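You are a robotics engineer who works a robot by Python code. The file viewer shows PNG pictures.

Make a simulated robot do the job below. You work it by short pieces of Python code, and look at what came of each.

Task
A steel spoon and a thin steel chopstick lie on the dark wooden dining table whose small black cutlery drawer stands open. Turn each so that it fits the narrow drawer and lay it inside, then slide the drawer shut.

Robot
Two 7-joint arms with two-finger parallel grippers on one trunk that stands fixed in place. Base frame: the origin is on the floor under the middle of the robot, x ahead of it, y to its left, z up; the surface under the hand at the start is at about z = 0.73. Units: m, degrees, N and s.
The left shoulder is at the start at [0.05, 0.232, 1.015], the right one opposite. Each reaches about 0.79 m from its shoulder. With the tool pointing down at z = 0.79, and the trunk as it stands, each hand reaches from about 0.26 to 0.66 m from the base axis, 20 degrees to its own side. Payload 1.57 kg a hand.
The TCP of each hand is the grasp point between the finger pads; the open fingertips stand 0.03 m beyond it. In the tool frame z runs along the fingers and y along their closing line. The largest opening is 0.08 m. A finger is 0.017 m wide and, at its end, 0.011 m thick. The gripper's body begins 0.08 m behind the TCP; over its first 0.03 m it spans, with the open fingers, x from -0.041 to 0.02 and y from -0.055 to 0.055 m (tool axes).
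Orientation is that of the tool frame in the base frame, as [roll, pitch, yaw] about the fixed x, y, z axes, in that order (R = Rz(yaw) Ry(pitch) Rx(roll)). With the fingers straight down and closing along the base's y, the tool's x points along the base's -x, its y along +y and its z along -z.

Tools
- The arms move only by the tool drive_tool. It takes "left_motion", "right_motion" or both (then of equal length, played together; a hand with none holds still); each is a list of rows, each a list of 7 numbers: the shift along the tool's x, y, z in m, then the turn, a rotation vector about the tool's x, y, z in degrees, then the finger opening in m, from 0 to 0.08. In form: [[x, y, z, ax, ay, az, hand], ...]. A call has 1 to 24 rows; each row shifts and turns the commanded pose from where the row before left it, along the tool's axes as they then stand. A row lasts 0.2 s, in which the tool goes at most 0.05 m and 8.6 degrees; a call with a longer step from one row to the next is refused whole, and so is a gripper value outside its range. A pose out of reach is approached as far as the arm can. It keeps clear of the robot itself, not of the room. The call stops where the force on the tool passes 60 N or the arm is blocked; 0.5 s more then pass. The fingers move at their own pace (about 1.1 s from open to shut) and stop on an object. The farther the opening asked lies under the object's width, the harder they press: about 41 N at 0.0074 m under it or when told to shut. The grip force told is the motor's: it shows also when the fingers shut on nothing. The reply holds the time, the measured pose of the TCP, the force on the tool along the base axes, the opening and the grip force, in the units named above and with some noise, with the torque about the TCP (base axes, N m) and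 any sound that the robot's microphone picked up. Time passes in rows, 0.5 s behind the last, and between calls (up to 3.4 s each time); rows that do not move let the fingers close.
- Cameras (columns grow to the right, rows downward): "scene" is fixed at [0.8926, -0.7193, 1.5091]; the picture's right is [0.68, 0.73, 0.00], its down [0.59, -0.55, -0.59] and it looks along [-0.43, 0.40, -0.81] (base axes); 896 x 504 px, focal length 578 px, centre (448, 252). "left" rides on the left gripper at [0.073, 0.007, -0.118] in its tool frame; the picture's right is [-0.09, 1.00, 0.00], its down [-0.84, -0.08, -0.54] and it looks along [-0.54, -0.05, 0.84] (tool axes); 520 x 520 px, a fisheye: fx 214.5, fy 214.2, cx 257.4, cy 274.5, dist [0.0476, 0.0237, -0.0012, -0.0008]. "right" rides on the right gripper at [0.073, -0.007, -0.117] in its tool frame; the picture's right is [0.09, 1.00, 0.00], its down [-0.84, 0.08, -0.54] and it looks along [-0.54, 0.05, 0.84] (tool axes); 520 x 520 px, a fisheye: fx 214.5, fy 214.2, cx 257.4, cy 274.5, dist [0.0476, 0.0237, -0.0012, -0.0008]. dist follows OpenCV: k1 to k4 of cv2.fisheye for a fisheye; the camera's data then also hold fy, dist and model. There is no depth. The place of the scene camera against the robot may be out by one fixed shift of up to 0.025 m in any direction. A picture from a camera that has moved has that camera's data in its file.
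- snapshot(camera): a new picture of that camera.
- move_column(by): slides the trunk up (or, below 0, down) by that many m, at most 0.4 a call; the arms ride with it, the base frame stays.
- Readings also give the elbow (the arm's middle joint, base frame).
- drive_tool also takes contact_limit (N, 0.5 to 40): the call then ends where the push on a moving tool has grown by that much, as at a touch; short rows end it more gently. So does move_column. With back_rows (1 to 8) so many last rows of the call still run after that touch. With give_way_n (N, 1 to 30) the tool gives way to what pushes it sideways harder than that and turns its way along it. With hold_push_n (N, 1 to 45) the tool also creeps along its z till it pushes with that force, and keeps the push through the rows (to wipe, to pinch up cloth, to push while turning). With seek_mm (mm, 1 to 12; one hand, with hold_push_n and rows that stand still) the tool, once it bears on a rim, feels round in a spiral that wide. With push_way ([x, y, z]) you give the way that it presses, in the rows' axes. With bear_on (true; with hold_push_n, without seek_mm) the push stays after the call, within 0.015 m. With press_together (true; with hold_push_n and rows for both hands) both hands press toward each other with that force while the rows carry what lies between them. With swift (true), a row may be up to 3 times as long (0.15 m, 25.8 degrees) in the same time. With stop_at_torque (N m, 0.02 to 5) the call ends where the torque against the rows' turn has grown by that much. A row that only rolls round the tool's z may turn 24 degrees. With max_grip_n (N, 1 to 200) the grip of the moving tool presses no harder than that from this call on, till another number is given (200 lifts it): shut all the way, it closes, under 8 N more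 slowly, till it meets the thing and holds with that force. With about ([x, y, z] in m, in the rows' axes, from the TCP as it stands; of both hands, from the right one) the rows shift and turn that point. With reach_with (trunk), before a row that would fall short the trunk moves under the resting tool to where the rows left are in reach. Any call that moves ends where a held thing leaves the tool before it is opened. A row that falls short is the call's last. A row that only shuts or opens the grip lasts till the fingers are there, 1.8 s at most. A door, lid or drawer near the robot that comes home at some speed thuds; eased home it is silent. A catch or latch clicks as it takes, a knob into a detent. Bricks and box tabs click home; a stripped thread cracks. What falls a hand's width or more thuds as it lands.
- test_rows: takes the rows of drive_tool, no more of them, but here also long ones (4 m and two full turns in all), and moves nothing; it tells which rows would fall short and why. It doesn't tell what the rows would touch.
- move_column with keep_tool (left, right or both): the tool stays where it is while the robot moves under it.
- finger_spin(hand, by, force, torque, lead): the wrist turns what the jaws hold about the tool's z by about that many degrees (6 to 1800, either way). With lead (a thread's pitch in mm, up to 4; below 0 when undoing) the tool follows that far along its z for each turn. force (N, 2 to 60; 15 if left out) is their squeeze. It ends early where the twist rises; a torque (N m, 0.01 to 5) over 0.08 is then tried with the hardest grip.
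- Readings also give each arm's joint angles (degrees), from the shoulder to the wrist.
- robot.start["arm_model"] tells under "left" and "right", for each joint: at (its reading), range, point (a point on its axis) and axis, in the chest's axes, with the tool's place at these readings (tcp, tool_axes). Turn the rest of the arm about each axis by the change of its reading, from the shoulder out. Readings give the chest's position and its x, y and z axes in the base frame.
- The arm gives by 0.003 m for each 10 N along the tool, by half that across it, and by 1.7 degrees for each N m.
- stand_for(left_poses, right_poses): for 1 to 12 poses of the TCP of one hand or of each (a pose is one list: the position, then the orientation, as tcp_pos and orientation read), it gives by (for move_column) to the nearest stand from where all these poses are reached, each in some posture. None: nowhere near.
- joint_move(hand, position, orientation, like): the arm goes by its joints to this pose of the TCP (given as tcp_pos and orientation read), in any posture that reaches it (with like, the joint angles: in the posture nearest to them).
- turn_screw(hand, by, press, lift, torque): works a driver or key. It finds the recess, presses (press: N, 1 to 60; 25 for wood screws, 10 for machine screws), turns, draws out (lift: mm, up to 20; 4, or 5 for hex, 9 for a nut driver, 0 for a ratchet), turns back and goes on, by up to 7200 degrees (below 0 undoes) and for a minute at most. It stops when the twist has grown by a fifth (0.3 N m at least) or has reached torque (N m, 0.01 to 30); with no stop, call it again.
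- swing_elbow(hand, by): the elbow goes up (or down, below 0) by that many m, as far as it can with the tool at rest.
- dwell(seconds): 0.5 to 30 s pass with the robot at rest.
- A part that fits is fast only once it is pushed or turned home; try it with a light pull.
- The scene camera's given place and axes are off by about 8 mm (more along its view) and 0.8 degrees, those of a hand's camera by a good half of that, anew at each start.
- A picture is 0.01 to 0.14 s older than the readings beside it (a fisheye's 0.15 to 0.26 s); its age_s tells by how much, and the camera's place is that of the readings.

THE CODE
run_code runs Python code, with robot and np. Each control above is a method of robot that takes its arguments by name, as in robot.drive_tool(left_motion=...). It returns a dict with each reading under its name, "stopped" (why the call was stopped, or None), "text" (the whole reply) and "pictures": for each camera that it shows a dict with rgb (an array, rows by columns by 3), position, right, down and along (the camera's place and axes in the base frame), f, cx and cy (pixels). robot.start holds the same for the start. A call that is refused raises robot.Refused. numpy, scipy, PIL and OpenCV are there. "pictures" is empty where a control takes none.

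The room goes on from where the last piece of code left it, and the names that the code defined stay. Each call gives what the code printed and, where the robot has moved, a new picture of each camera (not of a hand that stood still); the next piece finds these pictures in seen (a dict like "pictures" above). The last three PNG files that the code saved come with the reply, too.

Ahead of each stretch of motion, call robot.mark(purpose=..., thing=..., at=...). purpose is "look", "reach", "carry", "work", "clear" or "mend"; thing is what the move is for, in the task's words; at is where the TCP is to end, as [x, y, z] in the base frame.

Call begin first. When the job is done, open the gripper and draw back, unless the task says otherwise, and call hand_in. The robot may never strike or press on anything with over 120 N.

Request:
begin()

```text
The code runs in /workdir/runs/start0.
clock: 0.0
left_tcp_pos: [0.5057, -0.0084, 0.9224]
left_orientation: [-180.0, 0.0, 180.0]
left_wrist_force: [0.1, 0.6, -0.1]
left_moment: [-0.03, 0.03, 0.0]
left_grip_width: 0.08
left_grip_force: 0.0
left_joint angles: [104.5, 1.1, -90.1, 57.5, -77.8, 97.9, -122.8]
left_elbow: [0.3356, 0.2207, 1.0887]
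right_tcp_pos: [0.3246, -0.3438, 0.9309]
right_orientation: [-180.0, 0.1, 180.0]
right_wrist_force: [0.9, 0.1, 0.5]
right_moment: [0.0, -0.01, -0.01]
right_grip_width: 0.0798
right_grip_force: 0.2
right_joint angles: [-5.2, 116.4, 17.9, 120.6, 118.5, -86.3, 35.0]
right_elbow: [0.0813, -0.4941, 1.1511]
trunk travel left (down, up): [-0.184, 0.259]
chest position: [-0.0001, 0.0001, 1.0161]
chest axes: [[1.0, 0.0002, 0.0], [-0.0002, 1.0, 0.0], [0.0, 0.0, 1.0]]
at 0 s; pictures: scene, right, left
```

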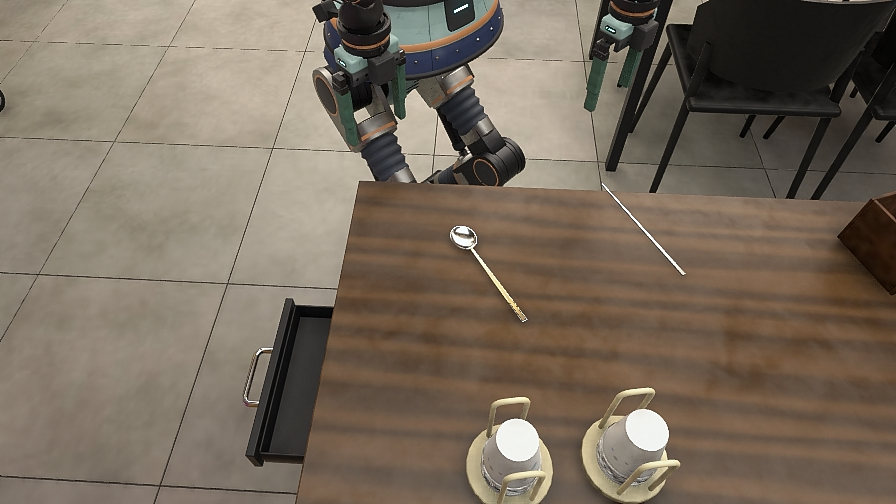

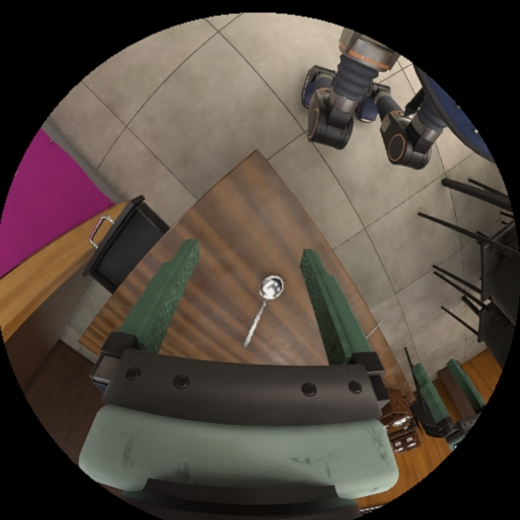

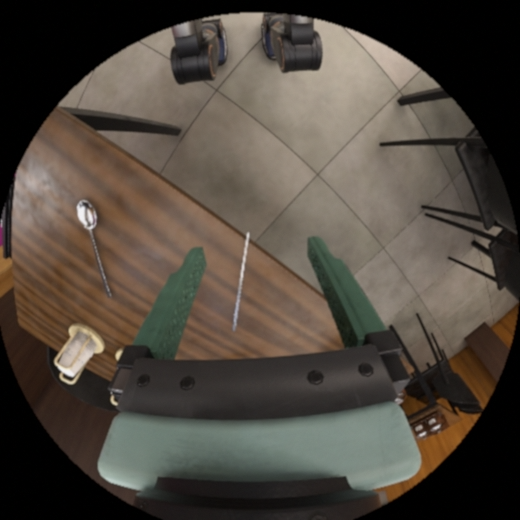

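```python
import cv2, json
from PIL import Image
from scipy.spatial.transform import Rotation as Rot
S=robot.start
print(S.keys())
for k,v in S['pictures'].items():
    print(k,{a:b for a,b in v.items() if a!='rgb'})
print(json.dumps(S['arm_model'],default=lambda o:np.asarray(o).tolist()))
def crop(p,box,s,name):
    im=Image.fromarray(np.asarray(p['rgb'],dtype=np.uint8)).crop(box)
    im=im.resize((im.width*s,im.height*s),Image.BICUBIC); im.save(name)
sc=S['pictures']['scene']
crop(sc,(220,280,360,480),5,'a.png')
crop(sc,(430,170,710,340),4,'b.png')
crop(S['pictures']['right'],(60,170,210,320),6,'c.png')
```

```text
dict_keys(['stopped', 'text', 'clock', 'left_tcp_pos', 'left_orientation', 'left_wrist_force', 'left_moment', 'left_grip_width', 'left_grip_force', 'left_joint angles', 'left_elbow', 'right_tcp_pos', 'right_orientation', 'right_wrist_force', 'right_moment', 'right_grip_width', 'right_grip_force', 'right_joint angles', 'right_elbow', 'trunk travel left (down, up)', 'chest position', 'chest axes', 'pictures', 'arm_model'])
scene {'position': array([ 0.8926, -0.7193,  1.5091]), 'right': array([0.6797, 0.7335, 0.    ]), 'down': array([ 0.5936, -0.5501, -0.5875]), 'along': array([-0.4309,  0.3993, -0.8093]), 'f': 578.3, 'cx': 448.0, 'cy': 252.0, 'age_s': 0.038}
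right {'position': array([ 0.2519, -0.3517,  1.0474]), 'right': array([-0.0933,  0.9957,  0.0024]), 'down': array([0.8368, 0.0771, 0.542 ]), 'along': array([ 0.5394,  0.0526, -0.8403]), 'f': 214.5, 'cx': 257.4, 'cy': 274.5, 'fy': 214.2, 'dist': array([ 0.0476,  0.0237, -0.0012, -0.0008]), 'model': 'fisheye', 'age_s': 0.154}
left {'position': array([ 0.4323, -0.0021,  1.0383]), 'right': array([ 9.130e-02,  9.958e-01, -4.000e-04]), 'down': array([ 0.8372, -0.0766,  0.5414]), 'along': array([ 0.539 , -0.0497, -0.8408]), 'f': 214.5, 'cx': 257.4, 'cy': 274.5, 'fy': 214.2, 'dist': array([ 0.0476,  0.0237, -0.0012, -0.0008]), 'model': 'fisheye', 'age_s': 0.223}
{"left": {"at": [104.47, 1.12, -90.07, 57.45, -77.84, 97.9, -122.81], "range": [[-66.0, 170.0], [-23.0, 147.0], [-147.0, 147.0], [2.0, 144.0], [-164.0, 164.0], [-115.0, 115.0], [-172.0, 172.0]], "point": [[0.05, 0.1677, 0.0], [0.05, 0.2321, 0.0], [0.1355, 0.2338, 0.0221], [0.3355, 0.2179, 0.0736], [0.4006, 0.153, 0.0903], [0.5047, -0.0083, 0.117], [0.5047, -0.0083, 0.062]], "axis": [[0.0, -1.0, 0.0], [-0.2498, 0.0, 0.9683], [-0.9681, -0.0196, -0.2498], [0.2498, 0.0013, -0.9683], [-0.5371, 0.8323, -0.1374], [0.8402, 0.5422, 0.0], [0.0, 0.0, 1.0]], "slides": [false, false, false, false, false, false, false], "tcp": [0.5047, -0.0083, -0.093], "tool_axes": [[-1.0, -0.0004, 0.0], [-0.0004, 1.0, 0.0], [0.0, 0.0, -1.0]]}, "right": {"at": [-5.23, 116.4, 17.89, 120.59, 118.51, -86.32, 35.04], "range": [[-66.0, 170.0], [-23.0, 147.0], [-147.0, 147.0], [2.0, 144.0], [-164.0, 164.0], [-115.0, 115.0], [-172.0, 172.0]], "point": [[0.05, -0.1677, 0.0], [0.05, -0.2321, 0.0], [0.0536, -0.3112, 0.0391], [0.0814, -0.4931, 0.1341], [0.1665, -0.4549, 0.1378], [0.3248, -0.3438, 0.1254], [0.3248, -0.3438, 0.0704]], "axis": [[0.0, -1.0, 0.0], [-0.9958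, 0.0, 0.0912], [0.0405, -0.8957, 0.4428], [-0.2282, 0.4231, 0.8769], [0.8167, 0.5734, -0.0641], [0.5746, -0.8184, 0.0001], [0.0001, 0.0, -1.0]], "slides": [false, false, false, false, false, false, false], "tcp": [0.3248, -0.3438, -0.0846], "tool_axes": [[-1.0, -0.0005, -0.0001], [-0.0005, 1.0, 0.0], [0.0001, 0.0, -1.0]]}}
at 0 s; pictures: a.png, b.png, c.png
```

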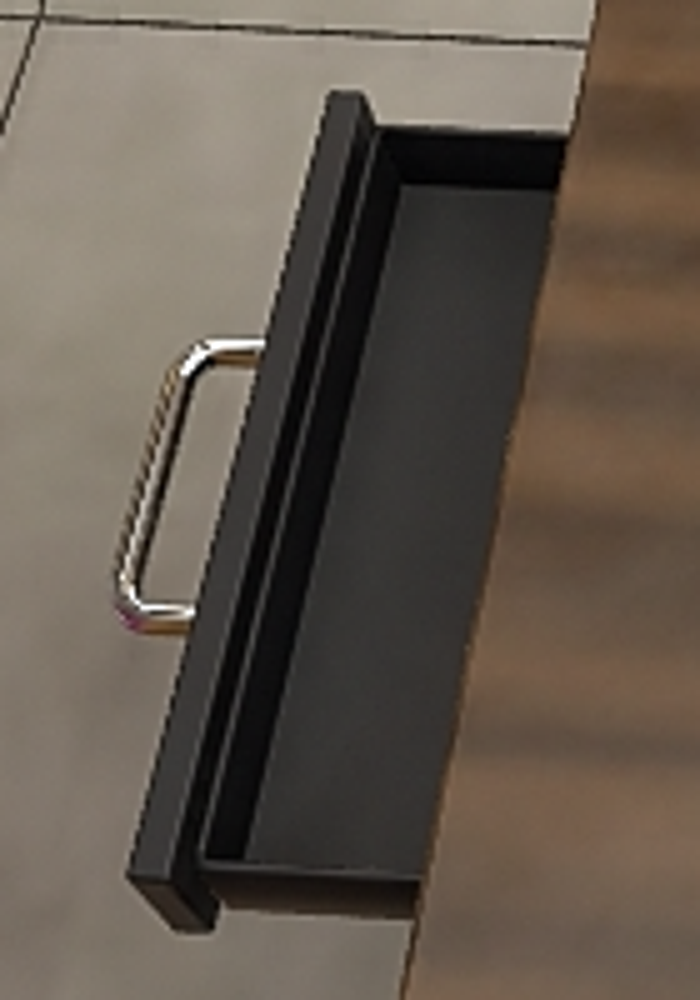

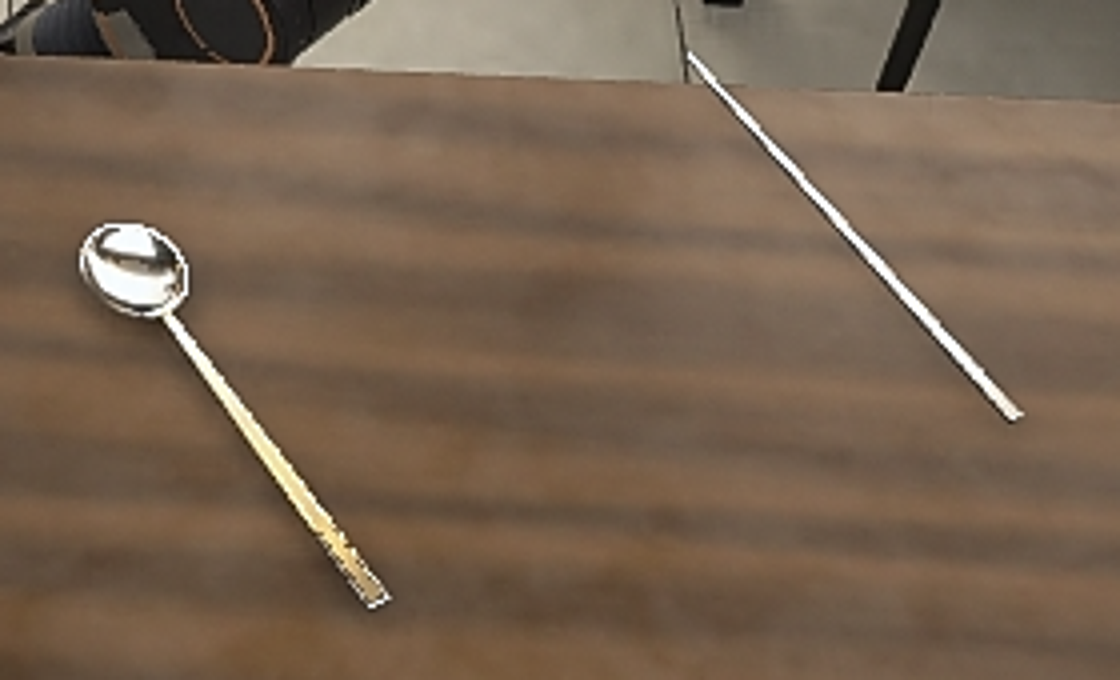

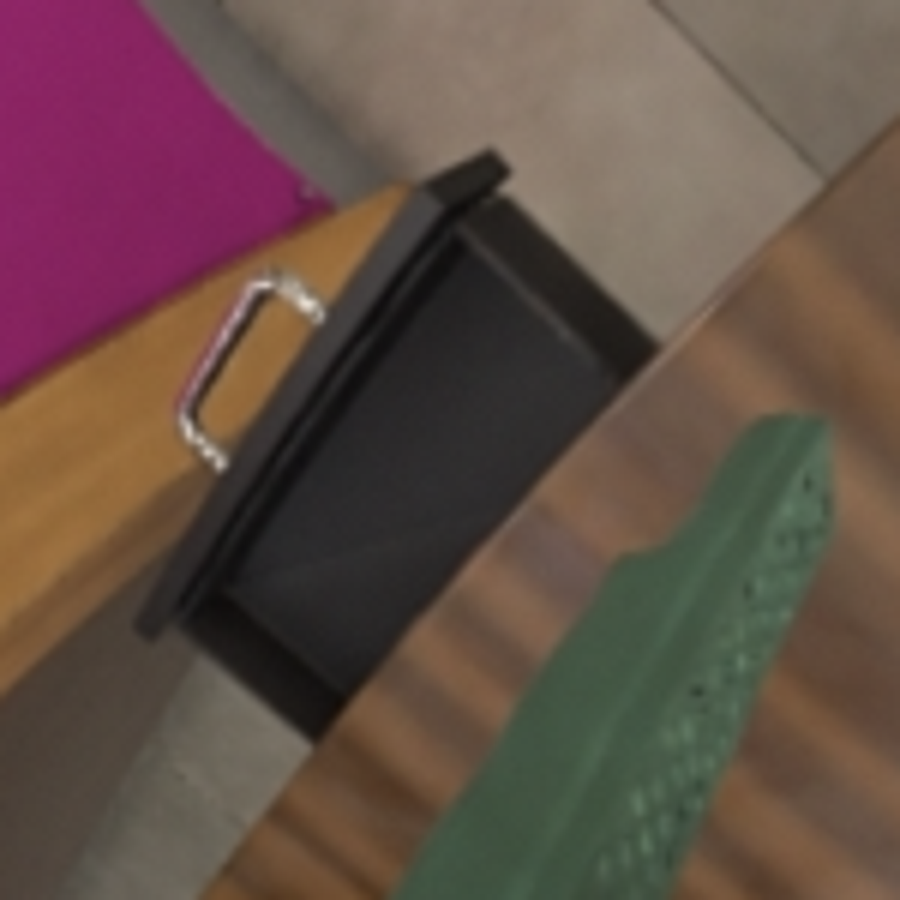

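```python
def ray(p,u,v):
    if p.get('model')=='fisheye':
        K=np.array([[p['f'],0,p['cx']],[0,p['fy'],p['cy']],[0,0,1.]])
        x=(u-p['cx'])/p['f']; y=(v-p['cy'])/p['fy']; td=np.hypot(x,y); k=p['dist']; t=td
        for i in range(30):
            t-= (t*(1+k[0]*t**2+k[1]*t**4+k[2]*t**6+k[3]*t**8)-td)/(1+3*k[0]*t**2+5*k[1]*t**4+7*k[2]*t**6+9*k[3]*t**8)
        d=np.array([np.sin(t)*x/td,np.sin(t)*y/td,np.cos(t)])
    else:
        d=np.array([(u-p['cx'])/p['f'],(v-p['cy'])/p['f'],1])
    d=d[0]*np.array(p['right'])+d[1]*np.array(p['down'])+d[2]*np.array(p['along'])
    return np.array(p['position']),d/np.linalg.norm(d)
def proj(p,X):
    d=np.array(X)-np.array(p['position']); c=np.array([d@p['right'],d@p['down'],d@p['along']])
    if p.get('model')=='fisheye':
        r=np.hypot(c[0],c[1]); t=np.arctan2(r,c[2]); k=p['dist']
        td=t*(1+k[0]*t**2+k[1]*t**4+k[2]*t**6+k[3]*t**8)
        return np.array([p['cx']+p['f']*td*c[0]/r,p['cy']+p['fy']*td*c[1]/r])
    return np.array([p['cx']+p['f']*c[0]/c[2],p['cy']+p['f']*c[1]/c[2]])
def onz(p,u,v,z):
    o,d=ray(p,u,v); return o+d*(z-o[2])/d[2]
def tri(*obs):
    A=np.zeros((3,3));b=np.zeros(3);rs=[]
    for p,u,v in obs:
        o,d=ray(p,u,v);M=np.eye(3)-np.outer(d,d);A+=M;b+=M@o;rs.append((M,o))
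    X=np.linalg.solve(A,b)
    return X.round(4),[round(float(np.linalg.norm(M@(X-o))),4) for M,o in rs]
R0=S['pictures']['right'];L0=S['pictures']['left']
crop(R0,(220,130,400,360),5,'a.png')
crop(L0,(40,90,280,350),4,'b.png')
crop(sc,(300,0,680,200),3,'c.png')
```

```text
at 0 s; pictures: a.png, b.png, c.png
```

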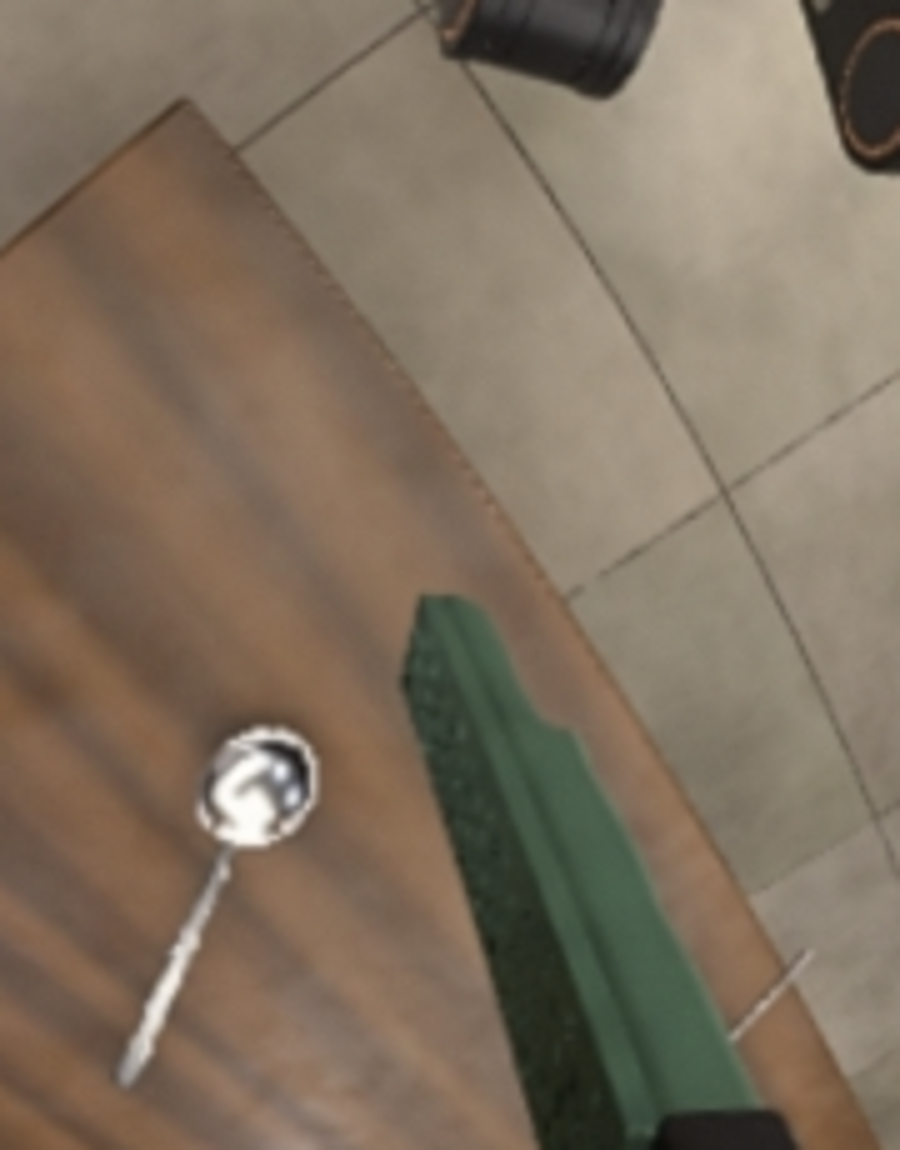

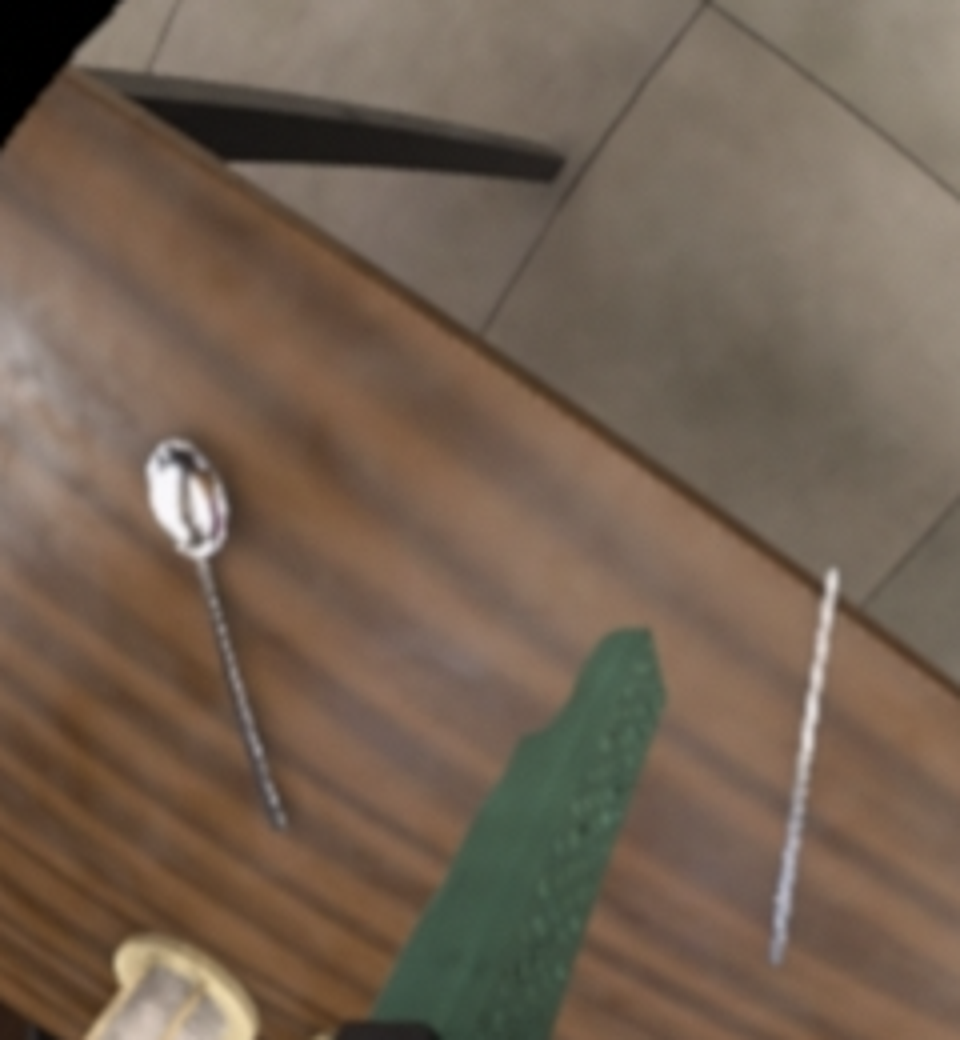

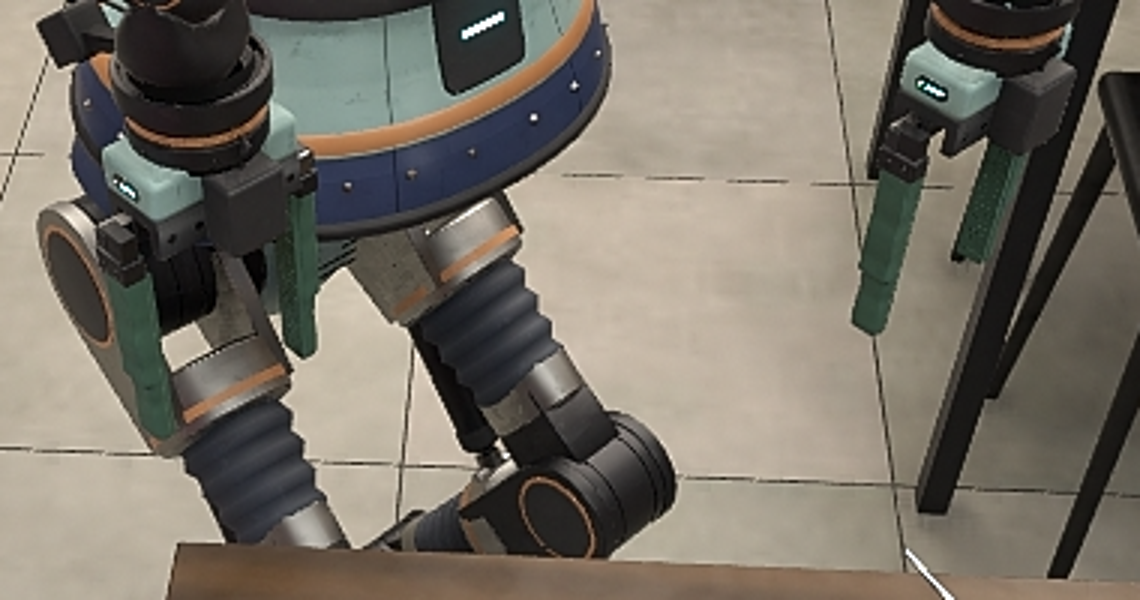

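```python
np.set_printoptions(precision=4,suppress=True)
def c_(p,x0,y0,s): return lambda X,Y:(p,x0+X/s,y0+Y/s)
sb=c_(sc,430,170,4); sa=c_(sc,220,280,5); sc3=c_(sc,300,0,3)
ra=c_(R0,220,130,5); rc=c_(R0,60,170,6); lb=c_(L0,40,90,4)
pts={'spoon_end':[sb(379,603),ra(124,1085),lb(281,829)],
'spoon_neck':[sb(167,315),ra(232,848),lb(203,560)],
'bowl':[sb(134,269),ra(258,787),lb(187,498)],
'chop_tip':[sb(689,53),ra(812,951),lb(833,567)],
'chop_end':[sb(1018,418),lb(776,966)],
'corner':[sc3(178,543),ra(187,98),lb(72,68)],
'front_near_out':[sa(331,92),rc(418,188)],
'front_near_in':[sa(361,93),rc(443,207)],
'front_far_out':[sa(128,875),rc(134,627)],
'front_far_in':[sa(171,878),rc(153,640)],
'box_near_top':[sa(379,128),rc(458,228)],
'box_far_top':[sa(202,862),rc(181,617)],
'handle_near':[sa(198,352),rc(266,277)],
'handle_far':[sa(126,612),rc(181,420)],
}
for k,o in pts.items():
    print(k,tri(*o),[onz(*a,0.73)[:2] for a in o])
    if len(o)==3: print('    hands',tri(*o[1:]))
for h in('left','right'):
    P=np.array(S[h+'_tcp_pos'])
    for s in(-1,1): print(h,s,(proj(sc,P+[0,s*0.0455,-0.03])-[300,0])*3, proj(S['pictures'][h],P+[0.0085,s*0.04,-0.03]),proj(S['pictures'][h],P+[-0.0085,s*0.04,-0.03]))
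print('table edge',onz(sc,359,181,.73),onz(sc,296,503,.73),onz(sc,860,203,.73))
```

```text
spoon_end (array([ 0.6561, -0.3398,  0.7332]), [0.002, 0.0027, 0.0027]) [array([ 0.6532, -0.3371]), array([ 0.6608, -0.3424]), array([ 0.6591, -0.3402])]
    hands (array([ 0.6607, -0.3421,  0.729 ]), [0.0008, 0.0008])
spoon_neck (array([ 0.5056, -0.3068,  0.7361]), [0.0029, 0.0034, 0.0029]) [array([ 0.4998, -0.3012]), array([ 0.5111, -0.3093]), array([ 0.5081, -0.3092])]
    hands (array([ 0.5088, -0.3091,  0.7311]), [0.0011, 0.0011])
bowl (array([ 0.4776, -0.3008,  0.7359]), [0.0027, 0.0033, 0.0016]) [array([ 0.473 , -0.2946]), array([ 0.4814, -0.3032]), array([ 0.4791, -0.3046])]
    hands (array([ 0.4793, -0.3033,  0.7319]), [0.0006, 0.0006])
chop_tip (array([ 0.5544, -0.0268,  0.7299]), [0.0028, 0.0022, 0.0031]) [array([ 0.5553, -0.0236]), array([ 0.5557, -0.0286]), array([ 0.551 , -0.0272])]
    hands (array([ 0.5533, -0.0282,  0.7297]), [0.0022, 0.0022])
chop_end (array([ 0.7708, -0.0834,  0.7284]), [0.0, 0.0]) [array([ 0.771 , -0.0847]), array([ 0.769, -0.083])]
corner (array([ 0.2564, -0.3427,  0.7055]), [0.0208, 0.0094, 0.0247]) [array([ 0.25  , -0.3448]), array([ 0.2519, -0.3509]), array([ 0.2934, -0.3003])]
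    hands (array([ 0.2593, -0.3542,  0.6707]), [0.0082, 0.0082])
front_near_out (array([ 0.3445, -0.5757,  0.6902]), [0.0003, 0.0003]) [array([ 0.3709, -0.5829]), array([ 0.3343, -0.5505])]
front_near_in (array([ 0.3509, -0.5684,  0.689 ]), [0.0004, 0.0004]) [array([ 0.3777, -0.5762]), array([ 0.3397, -0.5433])]
front_far_out (array([ 0.5217, -0.7585,  0.6869]), [0.0024, 0.0024]) [array([ 0.5394, -0.7581]), array([ 0.4903, -0.7075])]
front_far_in (array([ 0.529 , -0.7509,  0.6852]), [0.0013, 0.0013]) [array([ 0.5478, -0.7501]), array([ 0.4952, -0.7003])]
box_near_top (array([ 0.3603, -0.5698,  0.6796]), [0.0006, 0.0006]) [array([ 0.3922, -0.5792]), array([ 0.3457, -0.5394])]
box_far_top (array([ 0.5252, -0.7428,  0.6727]), [0.0009, 0.0009]) [array([ 0.5498, -0.7418]), array([ 0.4837, -0.6822])]
handle_near (array([ 0.3816, -0.6578,  0.6671]), [0.0005, 0.0005]) [array([ 0.4202, -0.6621]), array([ 0.3599, -0.6075])]
handle_far (array([ 0.44  , -0.7197,  0.6624]), [0.0006, 0.0006]) [array([ 0.4757, -0.7201]), array([ 0.4072, -0.6545])]
left -1 [863.2327 321.3197] [209.2066 265.9191] [204.774  246.8505]
left 1 [967.143  247.9059] [309.7791 257.9469] [310.3856 238.0536]
right -1 [156.3973 433.7174] [206.5417 256.7647] [206.0698 236.8219]
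right 1 [295.8915 350.6998] [306.9519 264.8418] [311.4666 245.7928]
table edge [ 0.2496 -0.3452  0.73  ] [ 0.635  -0.7429  0.73  ] [0.8957 0.2741 0.73  ]
at 0 s; pictures: none, as the robot has not moved
```

```python
def avg(cam,n=6):
    ps=[robot.snapshot(camera=cam)['pictures'][cam] for i in range(n)]
    p=dict(ps[-1]); p['rgb']=np.mean([np.asarray(q['rgb'],float) for q in ps],0)
    for k in('position','right','down','along'): p[k]=np.mean([q[k] for q in ps],0)
    return p
def crop(p,box,s,name,g=1.0,marks=()):
    a=(255*(np.asarray(p['rgb'],float)/255)**g).clip(0,255).astype(np.uint8)
    im=Image.fromarray(a).crop(box)
    im=np.array(im.resize((im.width*s,im.height*s),Image.BICUBIC))
    for m in marks:
        uv=proj(p,m) if len(m)==3 else m
        cv2.circle(im,(int(round((uv[0]-box[0])*s)),int(round((uv[1]-box[1])*s))),2,(255,0,0),-1)
    Image.fromarray(im).save(name)
SC=avg('scene');RA=avg('right');LA=avg('left')
def vert(obs,xy):
    o,d=ray(*obs); t=((np.array(xy)-o[:2])@d[:2])/(d[:2]@d[:2]); return o+t*d
print(vert(sa(402,184),onz(*sa(381,133),0.678)[:2]))
print(vert(rc(228,588),onz(*rc(183,617),0.676)[:2]))
crop(SC,(230,285,350,475),6,'a.png',0.55)
crop(RA,(70,185,190,305),8,'b.png',0.55)
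crop(RA,(150,220,370,370),5,'c.png',0.7)
```

```text
[ 0.3609 -0.5706  0.6439]
[ 0.5265 -0.7349  0.6472]
at 0 s; pictures: a.png, b.png, c.png
```

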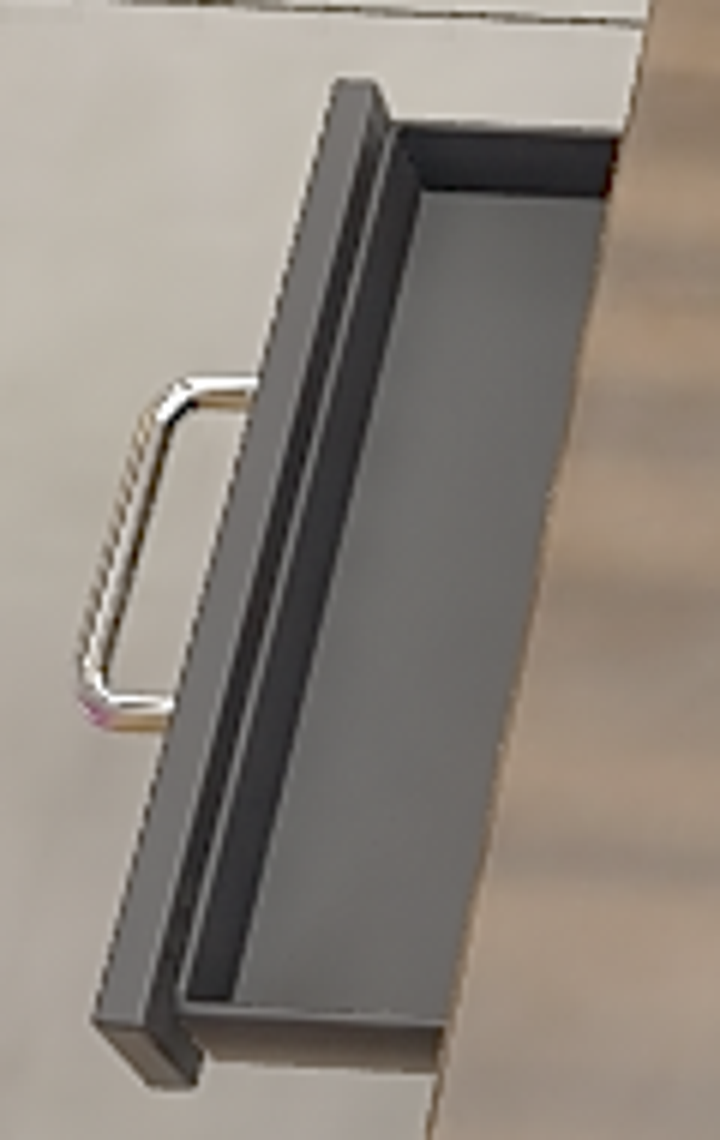

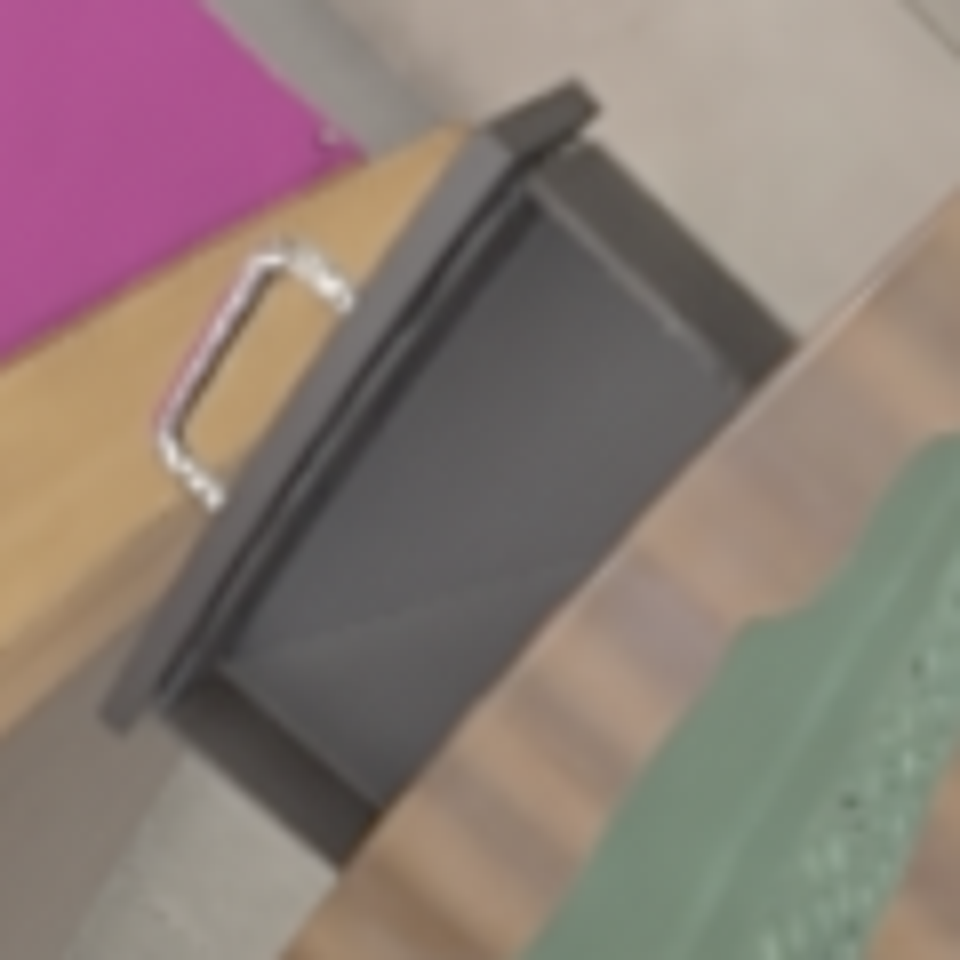

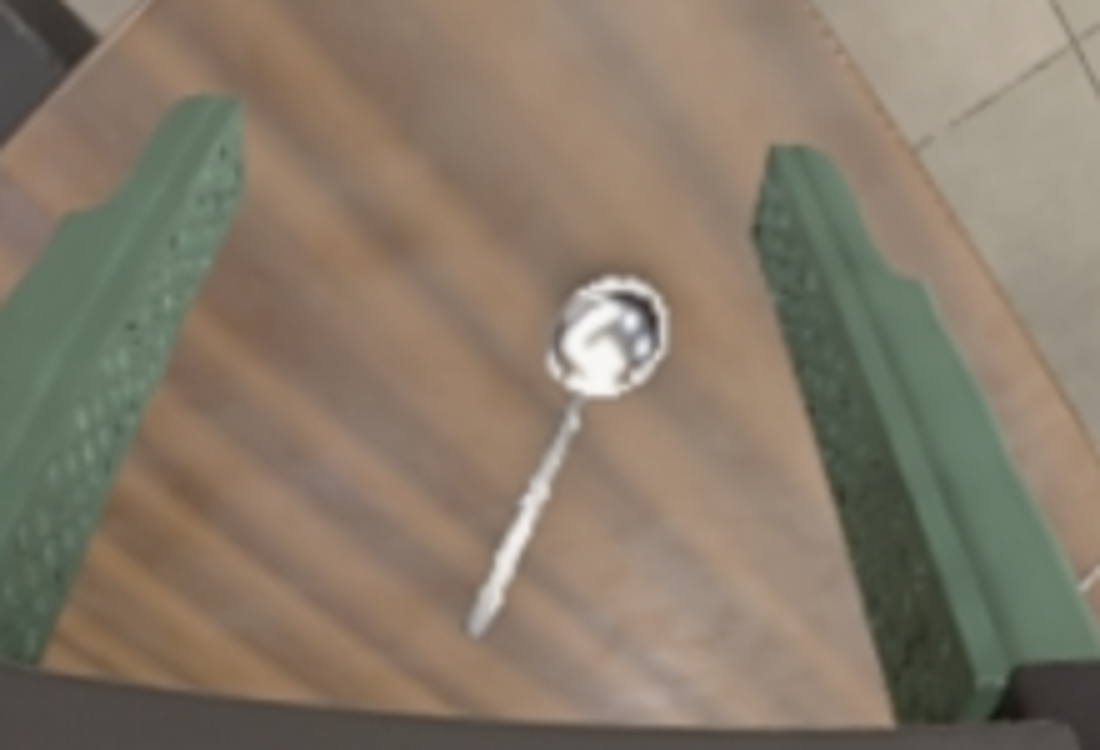

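```python
from scipy.interpolate import BSpline
def Rm(yaw,tilt,lean=0):
    return (Rot.from_euler('z',yaw,degrees=True)*Rot.from_euler('x',lean,degrees=True)*Rot.from_euler('y',-tilt,degrees=True)).as_matrix()@np.diag([-1.,1,-1])
def pose(w):  # w = fingertip xyz, yaw, tilt, lean, opening
    R=Rm(*w[3:6]); return np.array(w[:3])-0.03*R[:,2],R
def meas(r):
    return np.array(r['right_tcp_pos']),Rot.from_euler('xyz',r['right_orientation'],degrees=True).as_matrix()
def state(r,op=None):
    P,R=meas(r); e=Rot.from_matrix(R@np.diag([-1.,1,-1])).as_euler('ZXY',degrees=True)
    return np.array([*(P+0.03*R[:,2]),e[0],-e[2],e[1],r['right_grip_width'] if op is None else op])
def rows_of(ws):
    out=[];P,R=pose(ws[0])
    for w in ws[1:]:
        P2,R2=pose(w); out.append([*map(float,R.T@(P2-P)),*map(float,Rot.from_matrix(R.T@R2).as_rotvec(degrees=True)),float(np.clip(w[6],0,0.08))]);P,R=P2,R2
    return out
def curve(ctrl,vmax=0.036,wmax=6.5,nmin=4):
    C=np.array(ctrl,float);n=len(C);k=min(2,n-1)
    sp=BSpline(np.r_[[0]*k,np.linspace(0,1,n-k+1),[1]*k],C,k)
    W=sp(np.linspace(0,1,400));rr=np.array(rows_of(W))
    cost=np.maximum(np.linalg.norm(rr[:,:3],axis=1)/vmax,np.linalg.norm(rr[:,3:6],axis=1)/wmax)+1e-9
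    s=np.r_[0,np.cumsum(cost)];N=int(min(24,max(nmin,np.ceil(s[-1]+2.5))))
    v=np.minimum(1,np.minimum(np.arange(N)+0.6,np.arange(N)[::-1]+0.5)/2.6);q=np.r_[0,np.cumsum(v)]/v.sum()*s[-1]
    return sp(np.interp(q,s,np.linspace(0,1,400)))
def show(r):
    print('stopped',r['stopped'],'state',state(r),'F',r['right_wrist_force'],'M',r['right_moment'],'grip',r['right_grip_force'],'q',r['right_joint angles'],'elbow',r['right_elbow'],'chest',r['chest position'])
cur=state(S,0.08);print(cur)
seq=[cur,[0.54,-0.311,0.78,-12.5,10,0,.03],[0.54,-0.311,0.733,-12.5,10,0,.03],[0.54,-0.311,0.79,-12.5,10,0,.03],[0.46,-0.607,0.79,-46,10,0,.03],[0.46,-0.607,0.645,-46,10,0,.03],[0.46,-0.607,0.79,-46,10,0,.03],
[0.636,-0.046,0.79,-15,15,0,.03],[0.636,-0.046,0.733,-15,15,0,.03],[0.636,-0.046,0.79,-15,15,0,.03],[0.445,-0.617,0.79,-46,15,0,.03],[0.445,-0.617,0.645,-46,15,0,.03],[0.445,-0.617,0.73,-46,15,0,.03],[0.385,-0.71,0.73,-46,15,0,.03],[0.385,-0.71,0.65,-46,15,0,.03],[0.51,-0.59,0.65,-46,15,0,.03]]
print(robot.test_rows(right_motion=rows_of(seq))['text'])
print('cups',onz(SC,510,470,0.735),onz(SC,625,458,0.735), 'box',onz(SC,839,239,0.73))
crop(LA,(150,210,370,360),5,'a.png',0.7)
crop(SC,(325,60,425,160),8,'b.png',0.7)
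crop(SC,(570,30,670,130),8,'c.png',0.7)
```

```text
[ 0.3247 -0.3438  0.9009 -0.      0.1     0.      0.08  ]
right hand would fall short: row 5, 7, 8, 9, 10, 14, 15 (row 5: joint 1 at its end (1 is at the shoulder); short by 0.024 m and 0.0 degrees; another posture of the arm reaches the last pose; with reach_with the robot looks for a place from which the rows are in reach)
cups [ 0.7918 -0.5161  0.735 ] [ 0.8839 -0.3941  0.735 ] box [0.9076 0.1689 0.73  ]
at 0 s; pictures: scene, a.png, b.png, c.png
```

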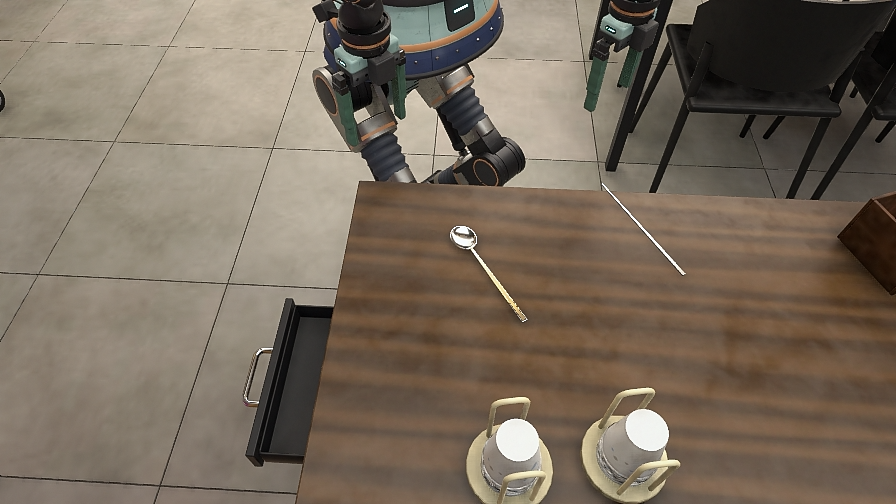

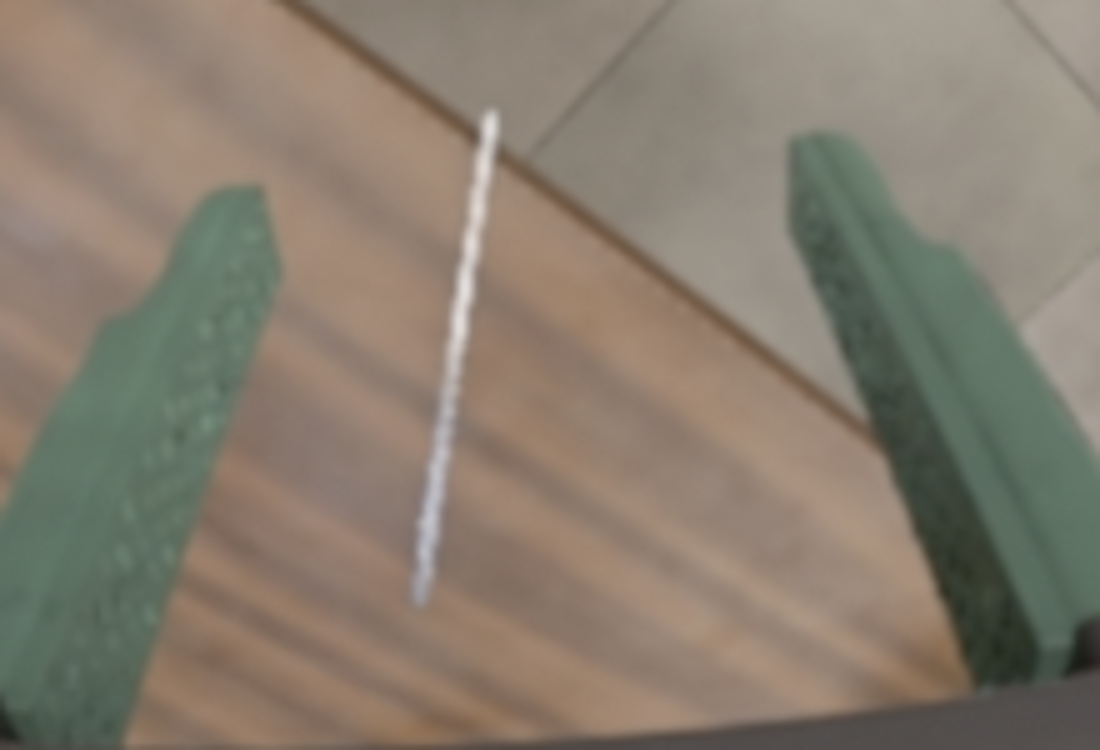

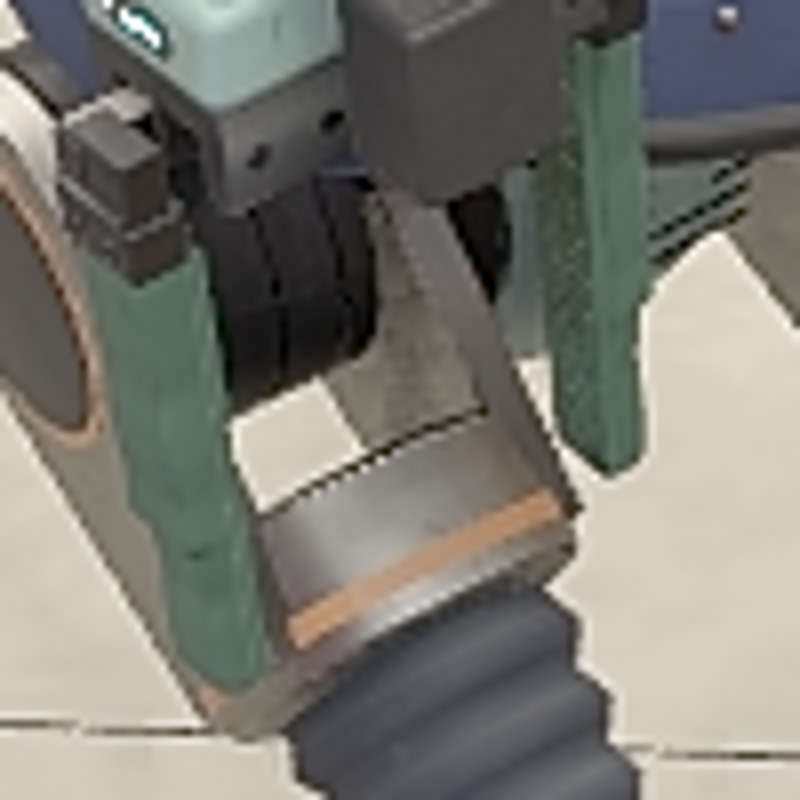

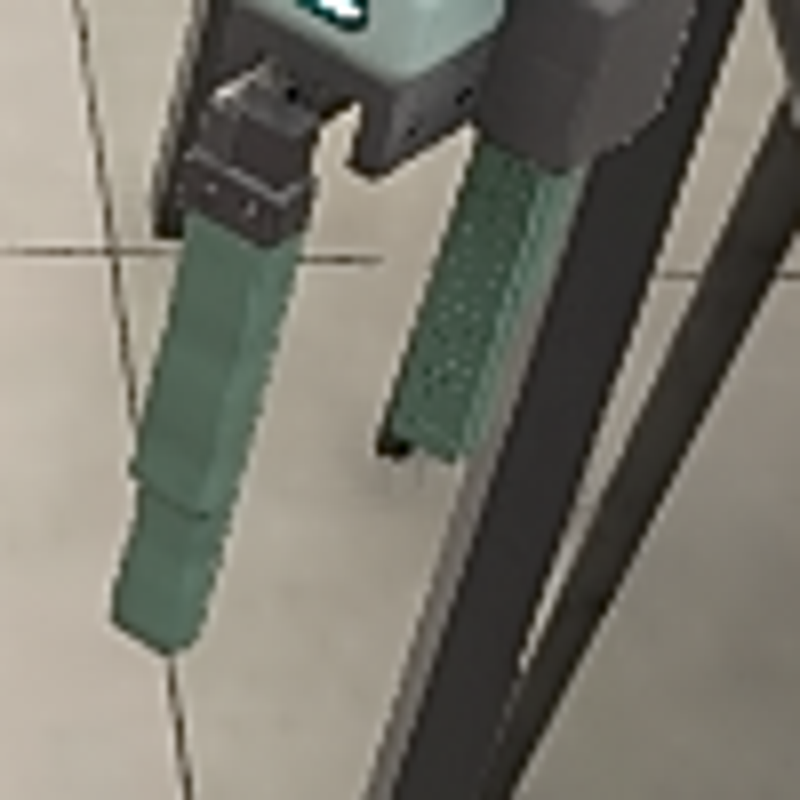

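```python
from scipy.optimize import least_squares
AM=S['arm_model'];CH=np.array([0,0,1.0161])
def fk(q,h='right',ch=CH):
    m=AM[h];R=np.eye(3);t=np.zeros(3);pts=[]
    for i in range(7):
        p=np.array(m['point'][i]);a=np.array(m['axis'][i]);a=a/np.linalg.norm(a)
        pts.append(R@p+t+ch)
        Ri=Rot.from_rotvec(a*np.radians(q[i]-m['at'][i])).as_matrix()
        t=R@(p-Ri@p)+t;R=R@Ri
    return R@np.array(m['tcp'])+t+ch,R@np.array(m['tool_axes']).T,np.array(pts)
lo,hi=np.array(AM['right']['range']).T
def ik(w,q0,reg=2e-5,ch=CH):
    P,R=pose(w)
    def f(q):
        p,r,_=fk(q,ch=ch);return np.r_[p-P,0.2*Rot.from_matrix(r@R.T).as_rotvec(),reg*(q-q0)]
    s=least_squares(f,np.clip(q0,lo+2.1,hi-2.1),bounds=(lo+2,hi-2));return s.x,np.linalg.norm(s.fun[:6])
q0=np.array(S['right_joint angles'])
rng=np.random.default_rng(0)
w=[0.535,-0.310,0.80,-12.5,10,0,.03]
sols=[]
for i in range(70):
    q,e=ik(w,rng.uniform(lo,hi))
    if e<1e-3: sols.append(q)
P0=fk(q0)[0];P1=pose(w)[0]
def pathinfo(q):
    ps=[fk(q0+(q-q0)*s) for s in np.linspace(0,1,21)]
    T=np.array([p[0] for p in ps]);d=(P1-P0)/np.linalg.norm(P1-P0)
    dev=np.linalg.norm(np.cross(T-P0,d),axis=1).max()
    return round(dev,3),round(np.linalg.norm(np.diff(T,axis=0),axis=1).sum(),3),round(T[:,2].min(),3),round(max(np.degrees(np.arccos(-p[1][2,2].clip(-1,1))) for p in ps))
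for q in sorted(sols,key=lambda q:np.linalg.norm(q-q0)):
    print(q.round(0),fk(q)[2][3].round(2),pathinfo(q))
```

```text
[-51. 145.  29.  86. 121. -54.  41.] [ 0.25 -0.39  1.16] (np.float64(0.026), np.float64(0.239), np.float64(0.83), 10)
[-51. 145.  29.  86. 121. -54.  41.] [ 0.25 -0.39  1.16] (np.float64(0.026), np.float64(0.239), np.float64(0.83), 10)
[-59. 137.  46.  86. 107. -64.  46.] [ 0.25 -0.42  1.12] (np.float64(0.032), np.float64(0.243), np.float64(0.83), 10)
[-64. 134.  54.  86. 102. -69.  47.] [ 0.25 -0.43  1.1 ] (np.float64(0.034), np.float64(0.244), np.float64(0.83), 10)
[  62.   41.  -42.   86.   58. -108.   40.] [ 0.26 -0.42  0.92] (np.float64(0.113), np.float64(0.358), np.float64(0.815), 12)
[  58.   38.  -34.   86.   52. -112.   37.] [ 0.26 -0.4   0.9 ] (np.float64(0.118), np.float64(0.366), np.float64(0.815), 12)
[  57.   37.  -32.   86.   50. -113.   36.] [ 0.26 -0.4   0.9 ] (np.float64(0.119), np.float64(0.368), np.float64(0.815), 12)
[  57.   37.  -32.   86.   50. -113.   36.] [ 0.26 -0.4   0.9 ] (np.float64(0.119), np.float64(0.368), np.float64(0.815), 12)
[  57.   37.  -32.   86.   50. -113.   36.] [ 0.26 -0.4   0.9 ] (np.float64(0.119), np.float64(0.368), np.float64(0.815), 12)
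[  57.   37.  -32.   86.   50. -113.   36.] [ 0.26 -0.4   0.9 ] (np.float64(0.119), np.float64(0.368), np.float64(0.815), 12)
[  57.   37.  -32.   86.   50. -113.   36.] [ 0.26 -0.4   0.9 ] (np.float64(0.119), np.float64(0.368), np.float64(0.815), 12)
[  57.   37.  -32.   86.   50. -113.   36.] [ 0.26 -0.4   0.9 ] (np.float64(0.119), np.float64(0.368), np.float64(0.815), 12)
[  57.   37.  -32.   86.   50. -113.   36.] [ 0.26 -0.4   0.9 ] (np.float64(0.119), np.float64(0.368), np.float64(0.815), 12)
[  57.   37.  -32.   86.   50. -113.   36.] [ 0.26 -0.4   0.9 ] (np.float64(0.119), np.float64(0.368), np.float64(0.815), 12)
[  69.   46.  -54.   86.   66. -102.   44.] [ 0.26 -0.43  0.95] (np.float64(0.106), np.float64(0.348), np.float64(0.814), 13)
[ 83.  50. -76.  86.  78. -91.  47.] [ 0.25 -0.45  1.  ] (np.float64(0.094), np.float64(0.335), np.float64(0.81), 16)
[ 87.  51. -82.  86.  80. -89.  47.] [ 0.25 -0.45  1.01] (np.float64(0.091), np.float64(0.333), np.float64(0.809), 17)
[ 97.  51. -97.  86.  87. -82.  48.] [ 0.25 -0.45  1.04] (np.float64(0.083), np.float64(0.331), np.float64(0.805), 21)
[ 102.   50. -104.   86.   91.  -79.   48.] [ 0.25 -0.45  1.05] (np.float64(0.079), np.float64(0.333), np.float64(0.802), 23)
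[ 106.   50. -110.   86.   94.  -76.   48.] [ 0.25 -0.44  1.07] (np.float64(0.076), np.float64(0.336), np.float64(0.8), 24)
[ 111.   48. -118.   86.   98.  -72.   48.] [ 0.25 -0.44  1.08] (np.float64(0.071), np.float64(0.345), np.float64(0.797), 27)
[ 122.   42. -137.   86.  109.  -63.   45.] [ 0.25 -0.42  1.13] (np.float64(0.097), np.float64(0.385), np.float64(0.786), 33)
[  62.  -21.   41.   86.  -50. -113.  -29.] [ 0.3  -0.14  0.9 ] (np.float64(0.261), np.float64(0.656), np.float64(0.819), 49)
[ 62. -21.  42.  86. 129. 113. 151.] [ 0.3  -0.14  0.9 ] (np.float64(0.408), np.float64(1.398), np.float64(0.828), 148)
[ 62. -21.  42.  86. 129. 113. 151.] [ 0.3  -0.14  0.9 ] (np.float64(0.408), np.float64(1.398), np.float64(0.828), 148)
[ 62. -21.  42.  86. 129. 113. 151.] [ 0.3  -0.14  0.9 ] (np.float64(0.408), np.float64(1.398), np.float64(0.828), 148)
[ 62. -21.  42.  86. 129. 113. 151.] [ 0.3  -0.14  0.9 ] (np.float64(0.408), np.float64(1.398), np.float64(0.828), 148)
[ 62. -21.  41.  86. 130. 113. 151.] [ 0.3  -0.14  0.9 ] (np.float64(0.408), np.float64(1.393), np.float64(0.829), 148)
[ -51.  145.   29.   86.  -59.   54. -139.] [ 0.25 -0.39  1.16] (np.float64(0.237), np.float64(0.693), np.float64(0.83), 75)
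[123. -21. 138.  86.  59.  54. 147.] [ 0.29 -0.14  1.16] (np.float64(0.433), np.float64(2.197), np.float64(0.756), 174)
[123. -21. 138.  86.  59.  54. 147.] [ 0.29 -0.14  1.16] (np.float64(0.433), np.float64(2.197), np.float64(0.756), 174)
[123. -21. 138.  86.  59.  54. 147.] [ 0.29 -0.14  1.16] (np.float64(0.433), np.float64(2.197), np.float64(0.756), 174)
[123. -21. 138.  86.  59.  54. 147.] [ 0.29 -0.14  1.16] (np.float64(0.433), np.float64(2.197), np.float64(0.756), 174)
[123. -21. 138.  86.  59.  54. 147.] [ 0.29 -0.14  1.16] (np.float64(0.433), np.float64(2.197), np.float64(0.756), 174)
[123. -21. 138.  86.  58.  54. 147.] [ 0.29 -0.14  1.16] (np.float64(0.433), np.float64(2.197), np.float64(0.756), 174)
[127. -17. 145.  86.  51.  50. 151.] [ 0.29 -0.16  1.17] (np.float64(0.44), np.float64(2.258), np.float64(0.74), 175)
[127. -17. 145.  86.  51.  50. 151.] [ 0.29 -0.16  1.17] (np.float64(0.44), np.float64(2.258), np.float64(0.74), 175)
[ 123.  -21.  138.   86. -122.  -54.  -33.] [ 0.29 -0.14  1.16] (np.float64(0.454), np.float64(1.896), np.float64(0.73), 113)
[ 123.  -21.  138.   86. -122.  -54.  -33.] [ 0.29 -0.14  1.16] (np.float64(0.454), np.float64(1.896), np.float64(0.73), 113)
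[ 127.  -17.  145.   86. -129.  -50.  -29.] [ 0.29 -0.16  1.17] (np.float64(0.46), np.float64(2.006), np.float64(0.711), 116)
[ 127.  -17.  145.   86. -129.  -50.  -29.] [ 0.29 -0.16  1.17] (np.float64(0.46), np.float64(2.006), np.float64(0.711), 116)
[ 105.   50. -109.   86.  -87.   77. -132.] [ 0.25 -0.44  1.06] (np.float64(0.235), np.float64(0.809), np.float64(0.825), 96)
[ 106.   50. -109.   86.  -87.   77. -132.] [ 0.25 -0.44  1.06] (np.float64(0.235), np.float64(0.809), np.float64(0.825), 96)
[ 111.   48. -117.   86.  -83.   73. -132.] [ 0.25 -0.44  1.08] (np.float64(0.224), np.float64(0.817), np.float64(0.824), 94)
[  77.   49.  -66.   86. -107.   96. -134.] [ 0.25 -0.44  0.98] (np.float64(0.274), np.float64(0.796), np.float64(0.829), 103)
[ 127.   38. -145.   86.  -64.   58. -137.] [ 0.25 -0.4   1.15] (np.float64(0.178), np.float64(0.848), np.float64(0.814), 86)
[  62.   42.  -42.   86. -122.  108. -140.] [ 0.26 -0.42  0.92] (np.float64(0.292), np.float64(0.807), np.float64(0.829), 109)
[  60.   40.  -38.   86. -125.  110. -141.] [ 0.26 -0.41  0.91] (np.float64(0.295), np.float64(0.81), np.float64(0.829), 110)
[  58.   37.  -34.   86. -128.  112. -143.] [ 0.26 -0.4   0.9 ] (np.float64(0.299), np.float64(0.814), np.float64(0.829), 111)
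at 0 s; pictures: none, as the robot has not moved
```

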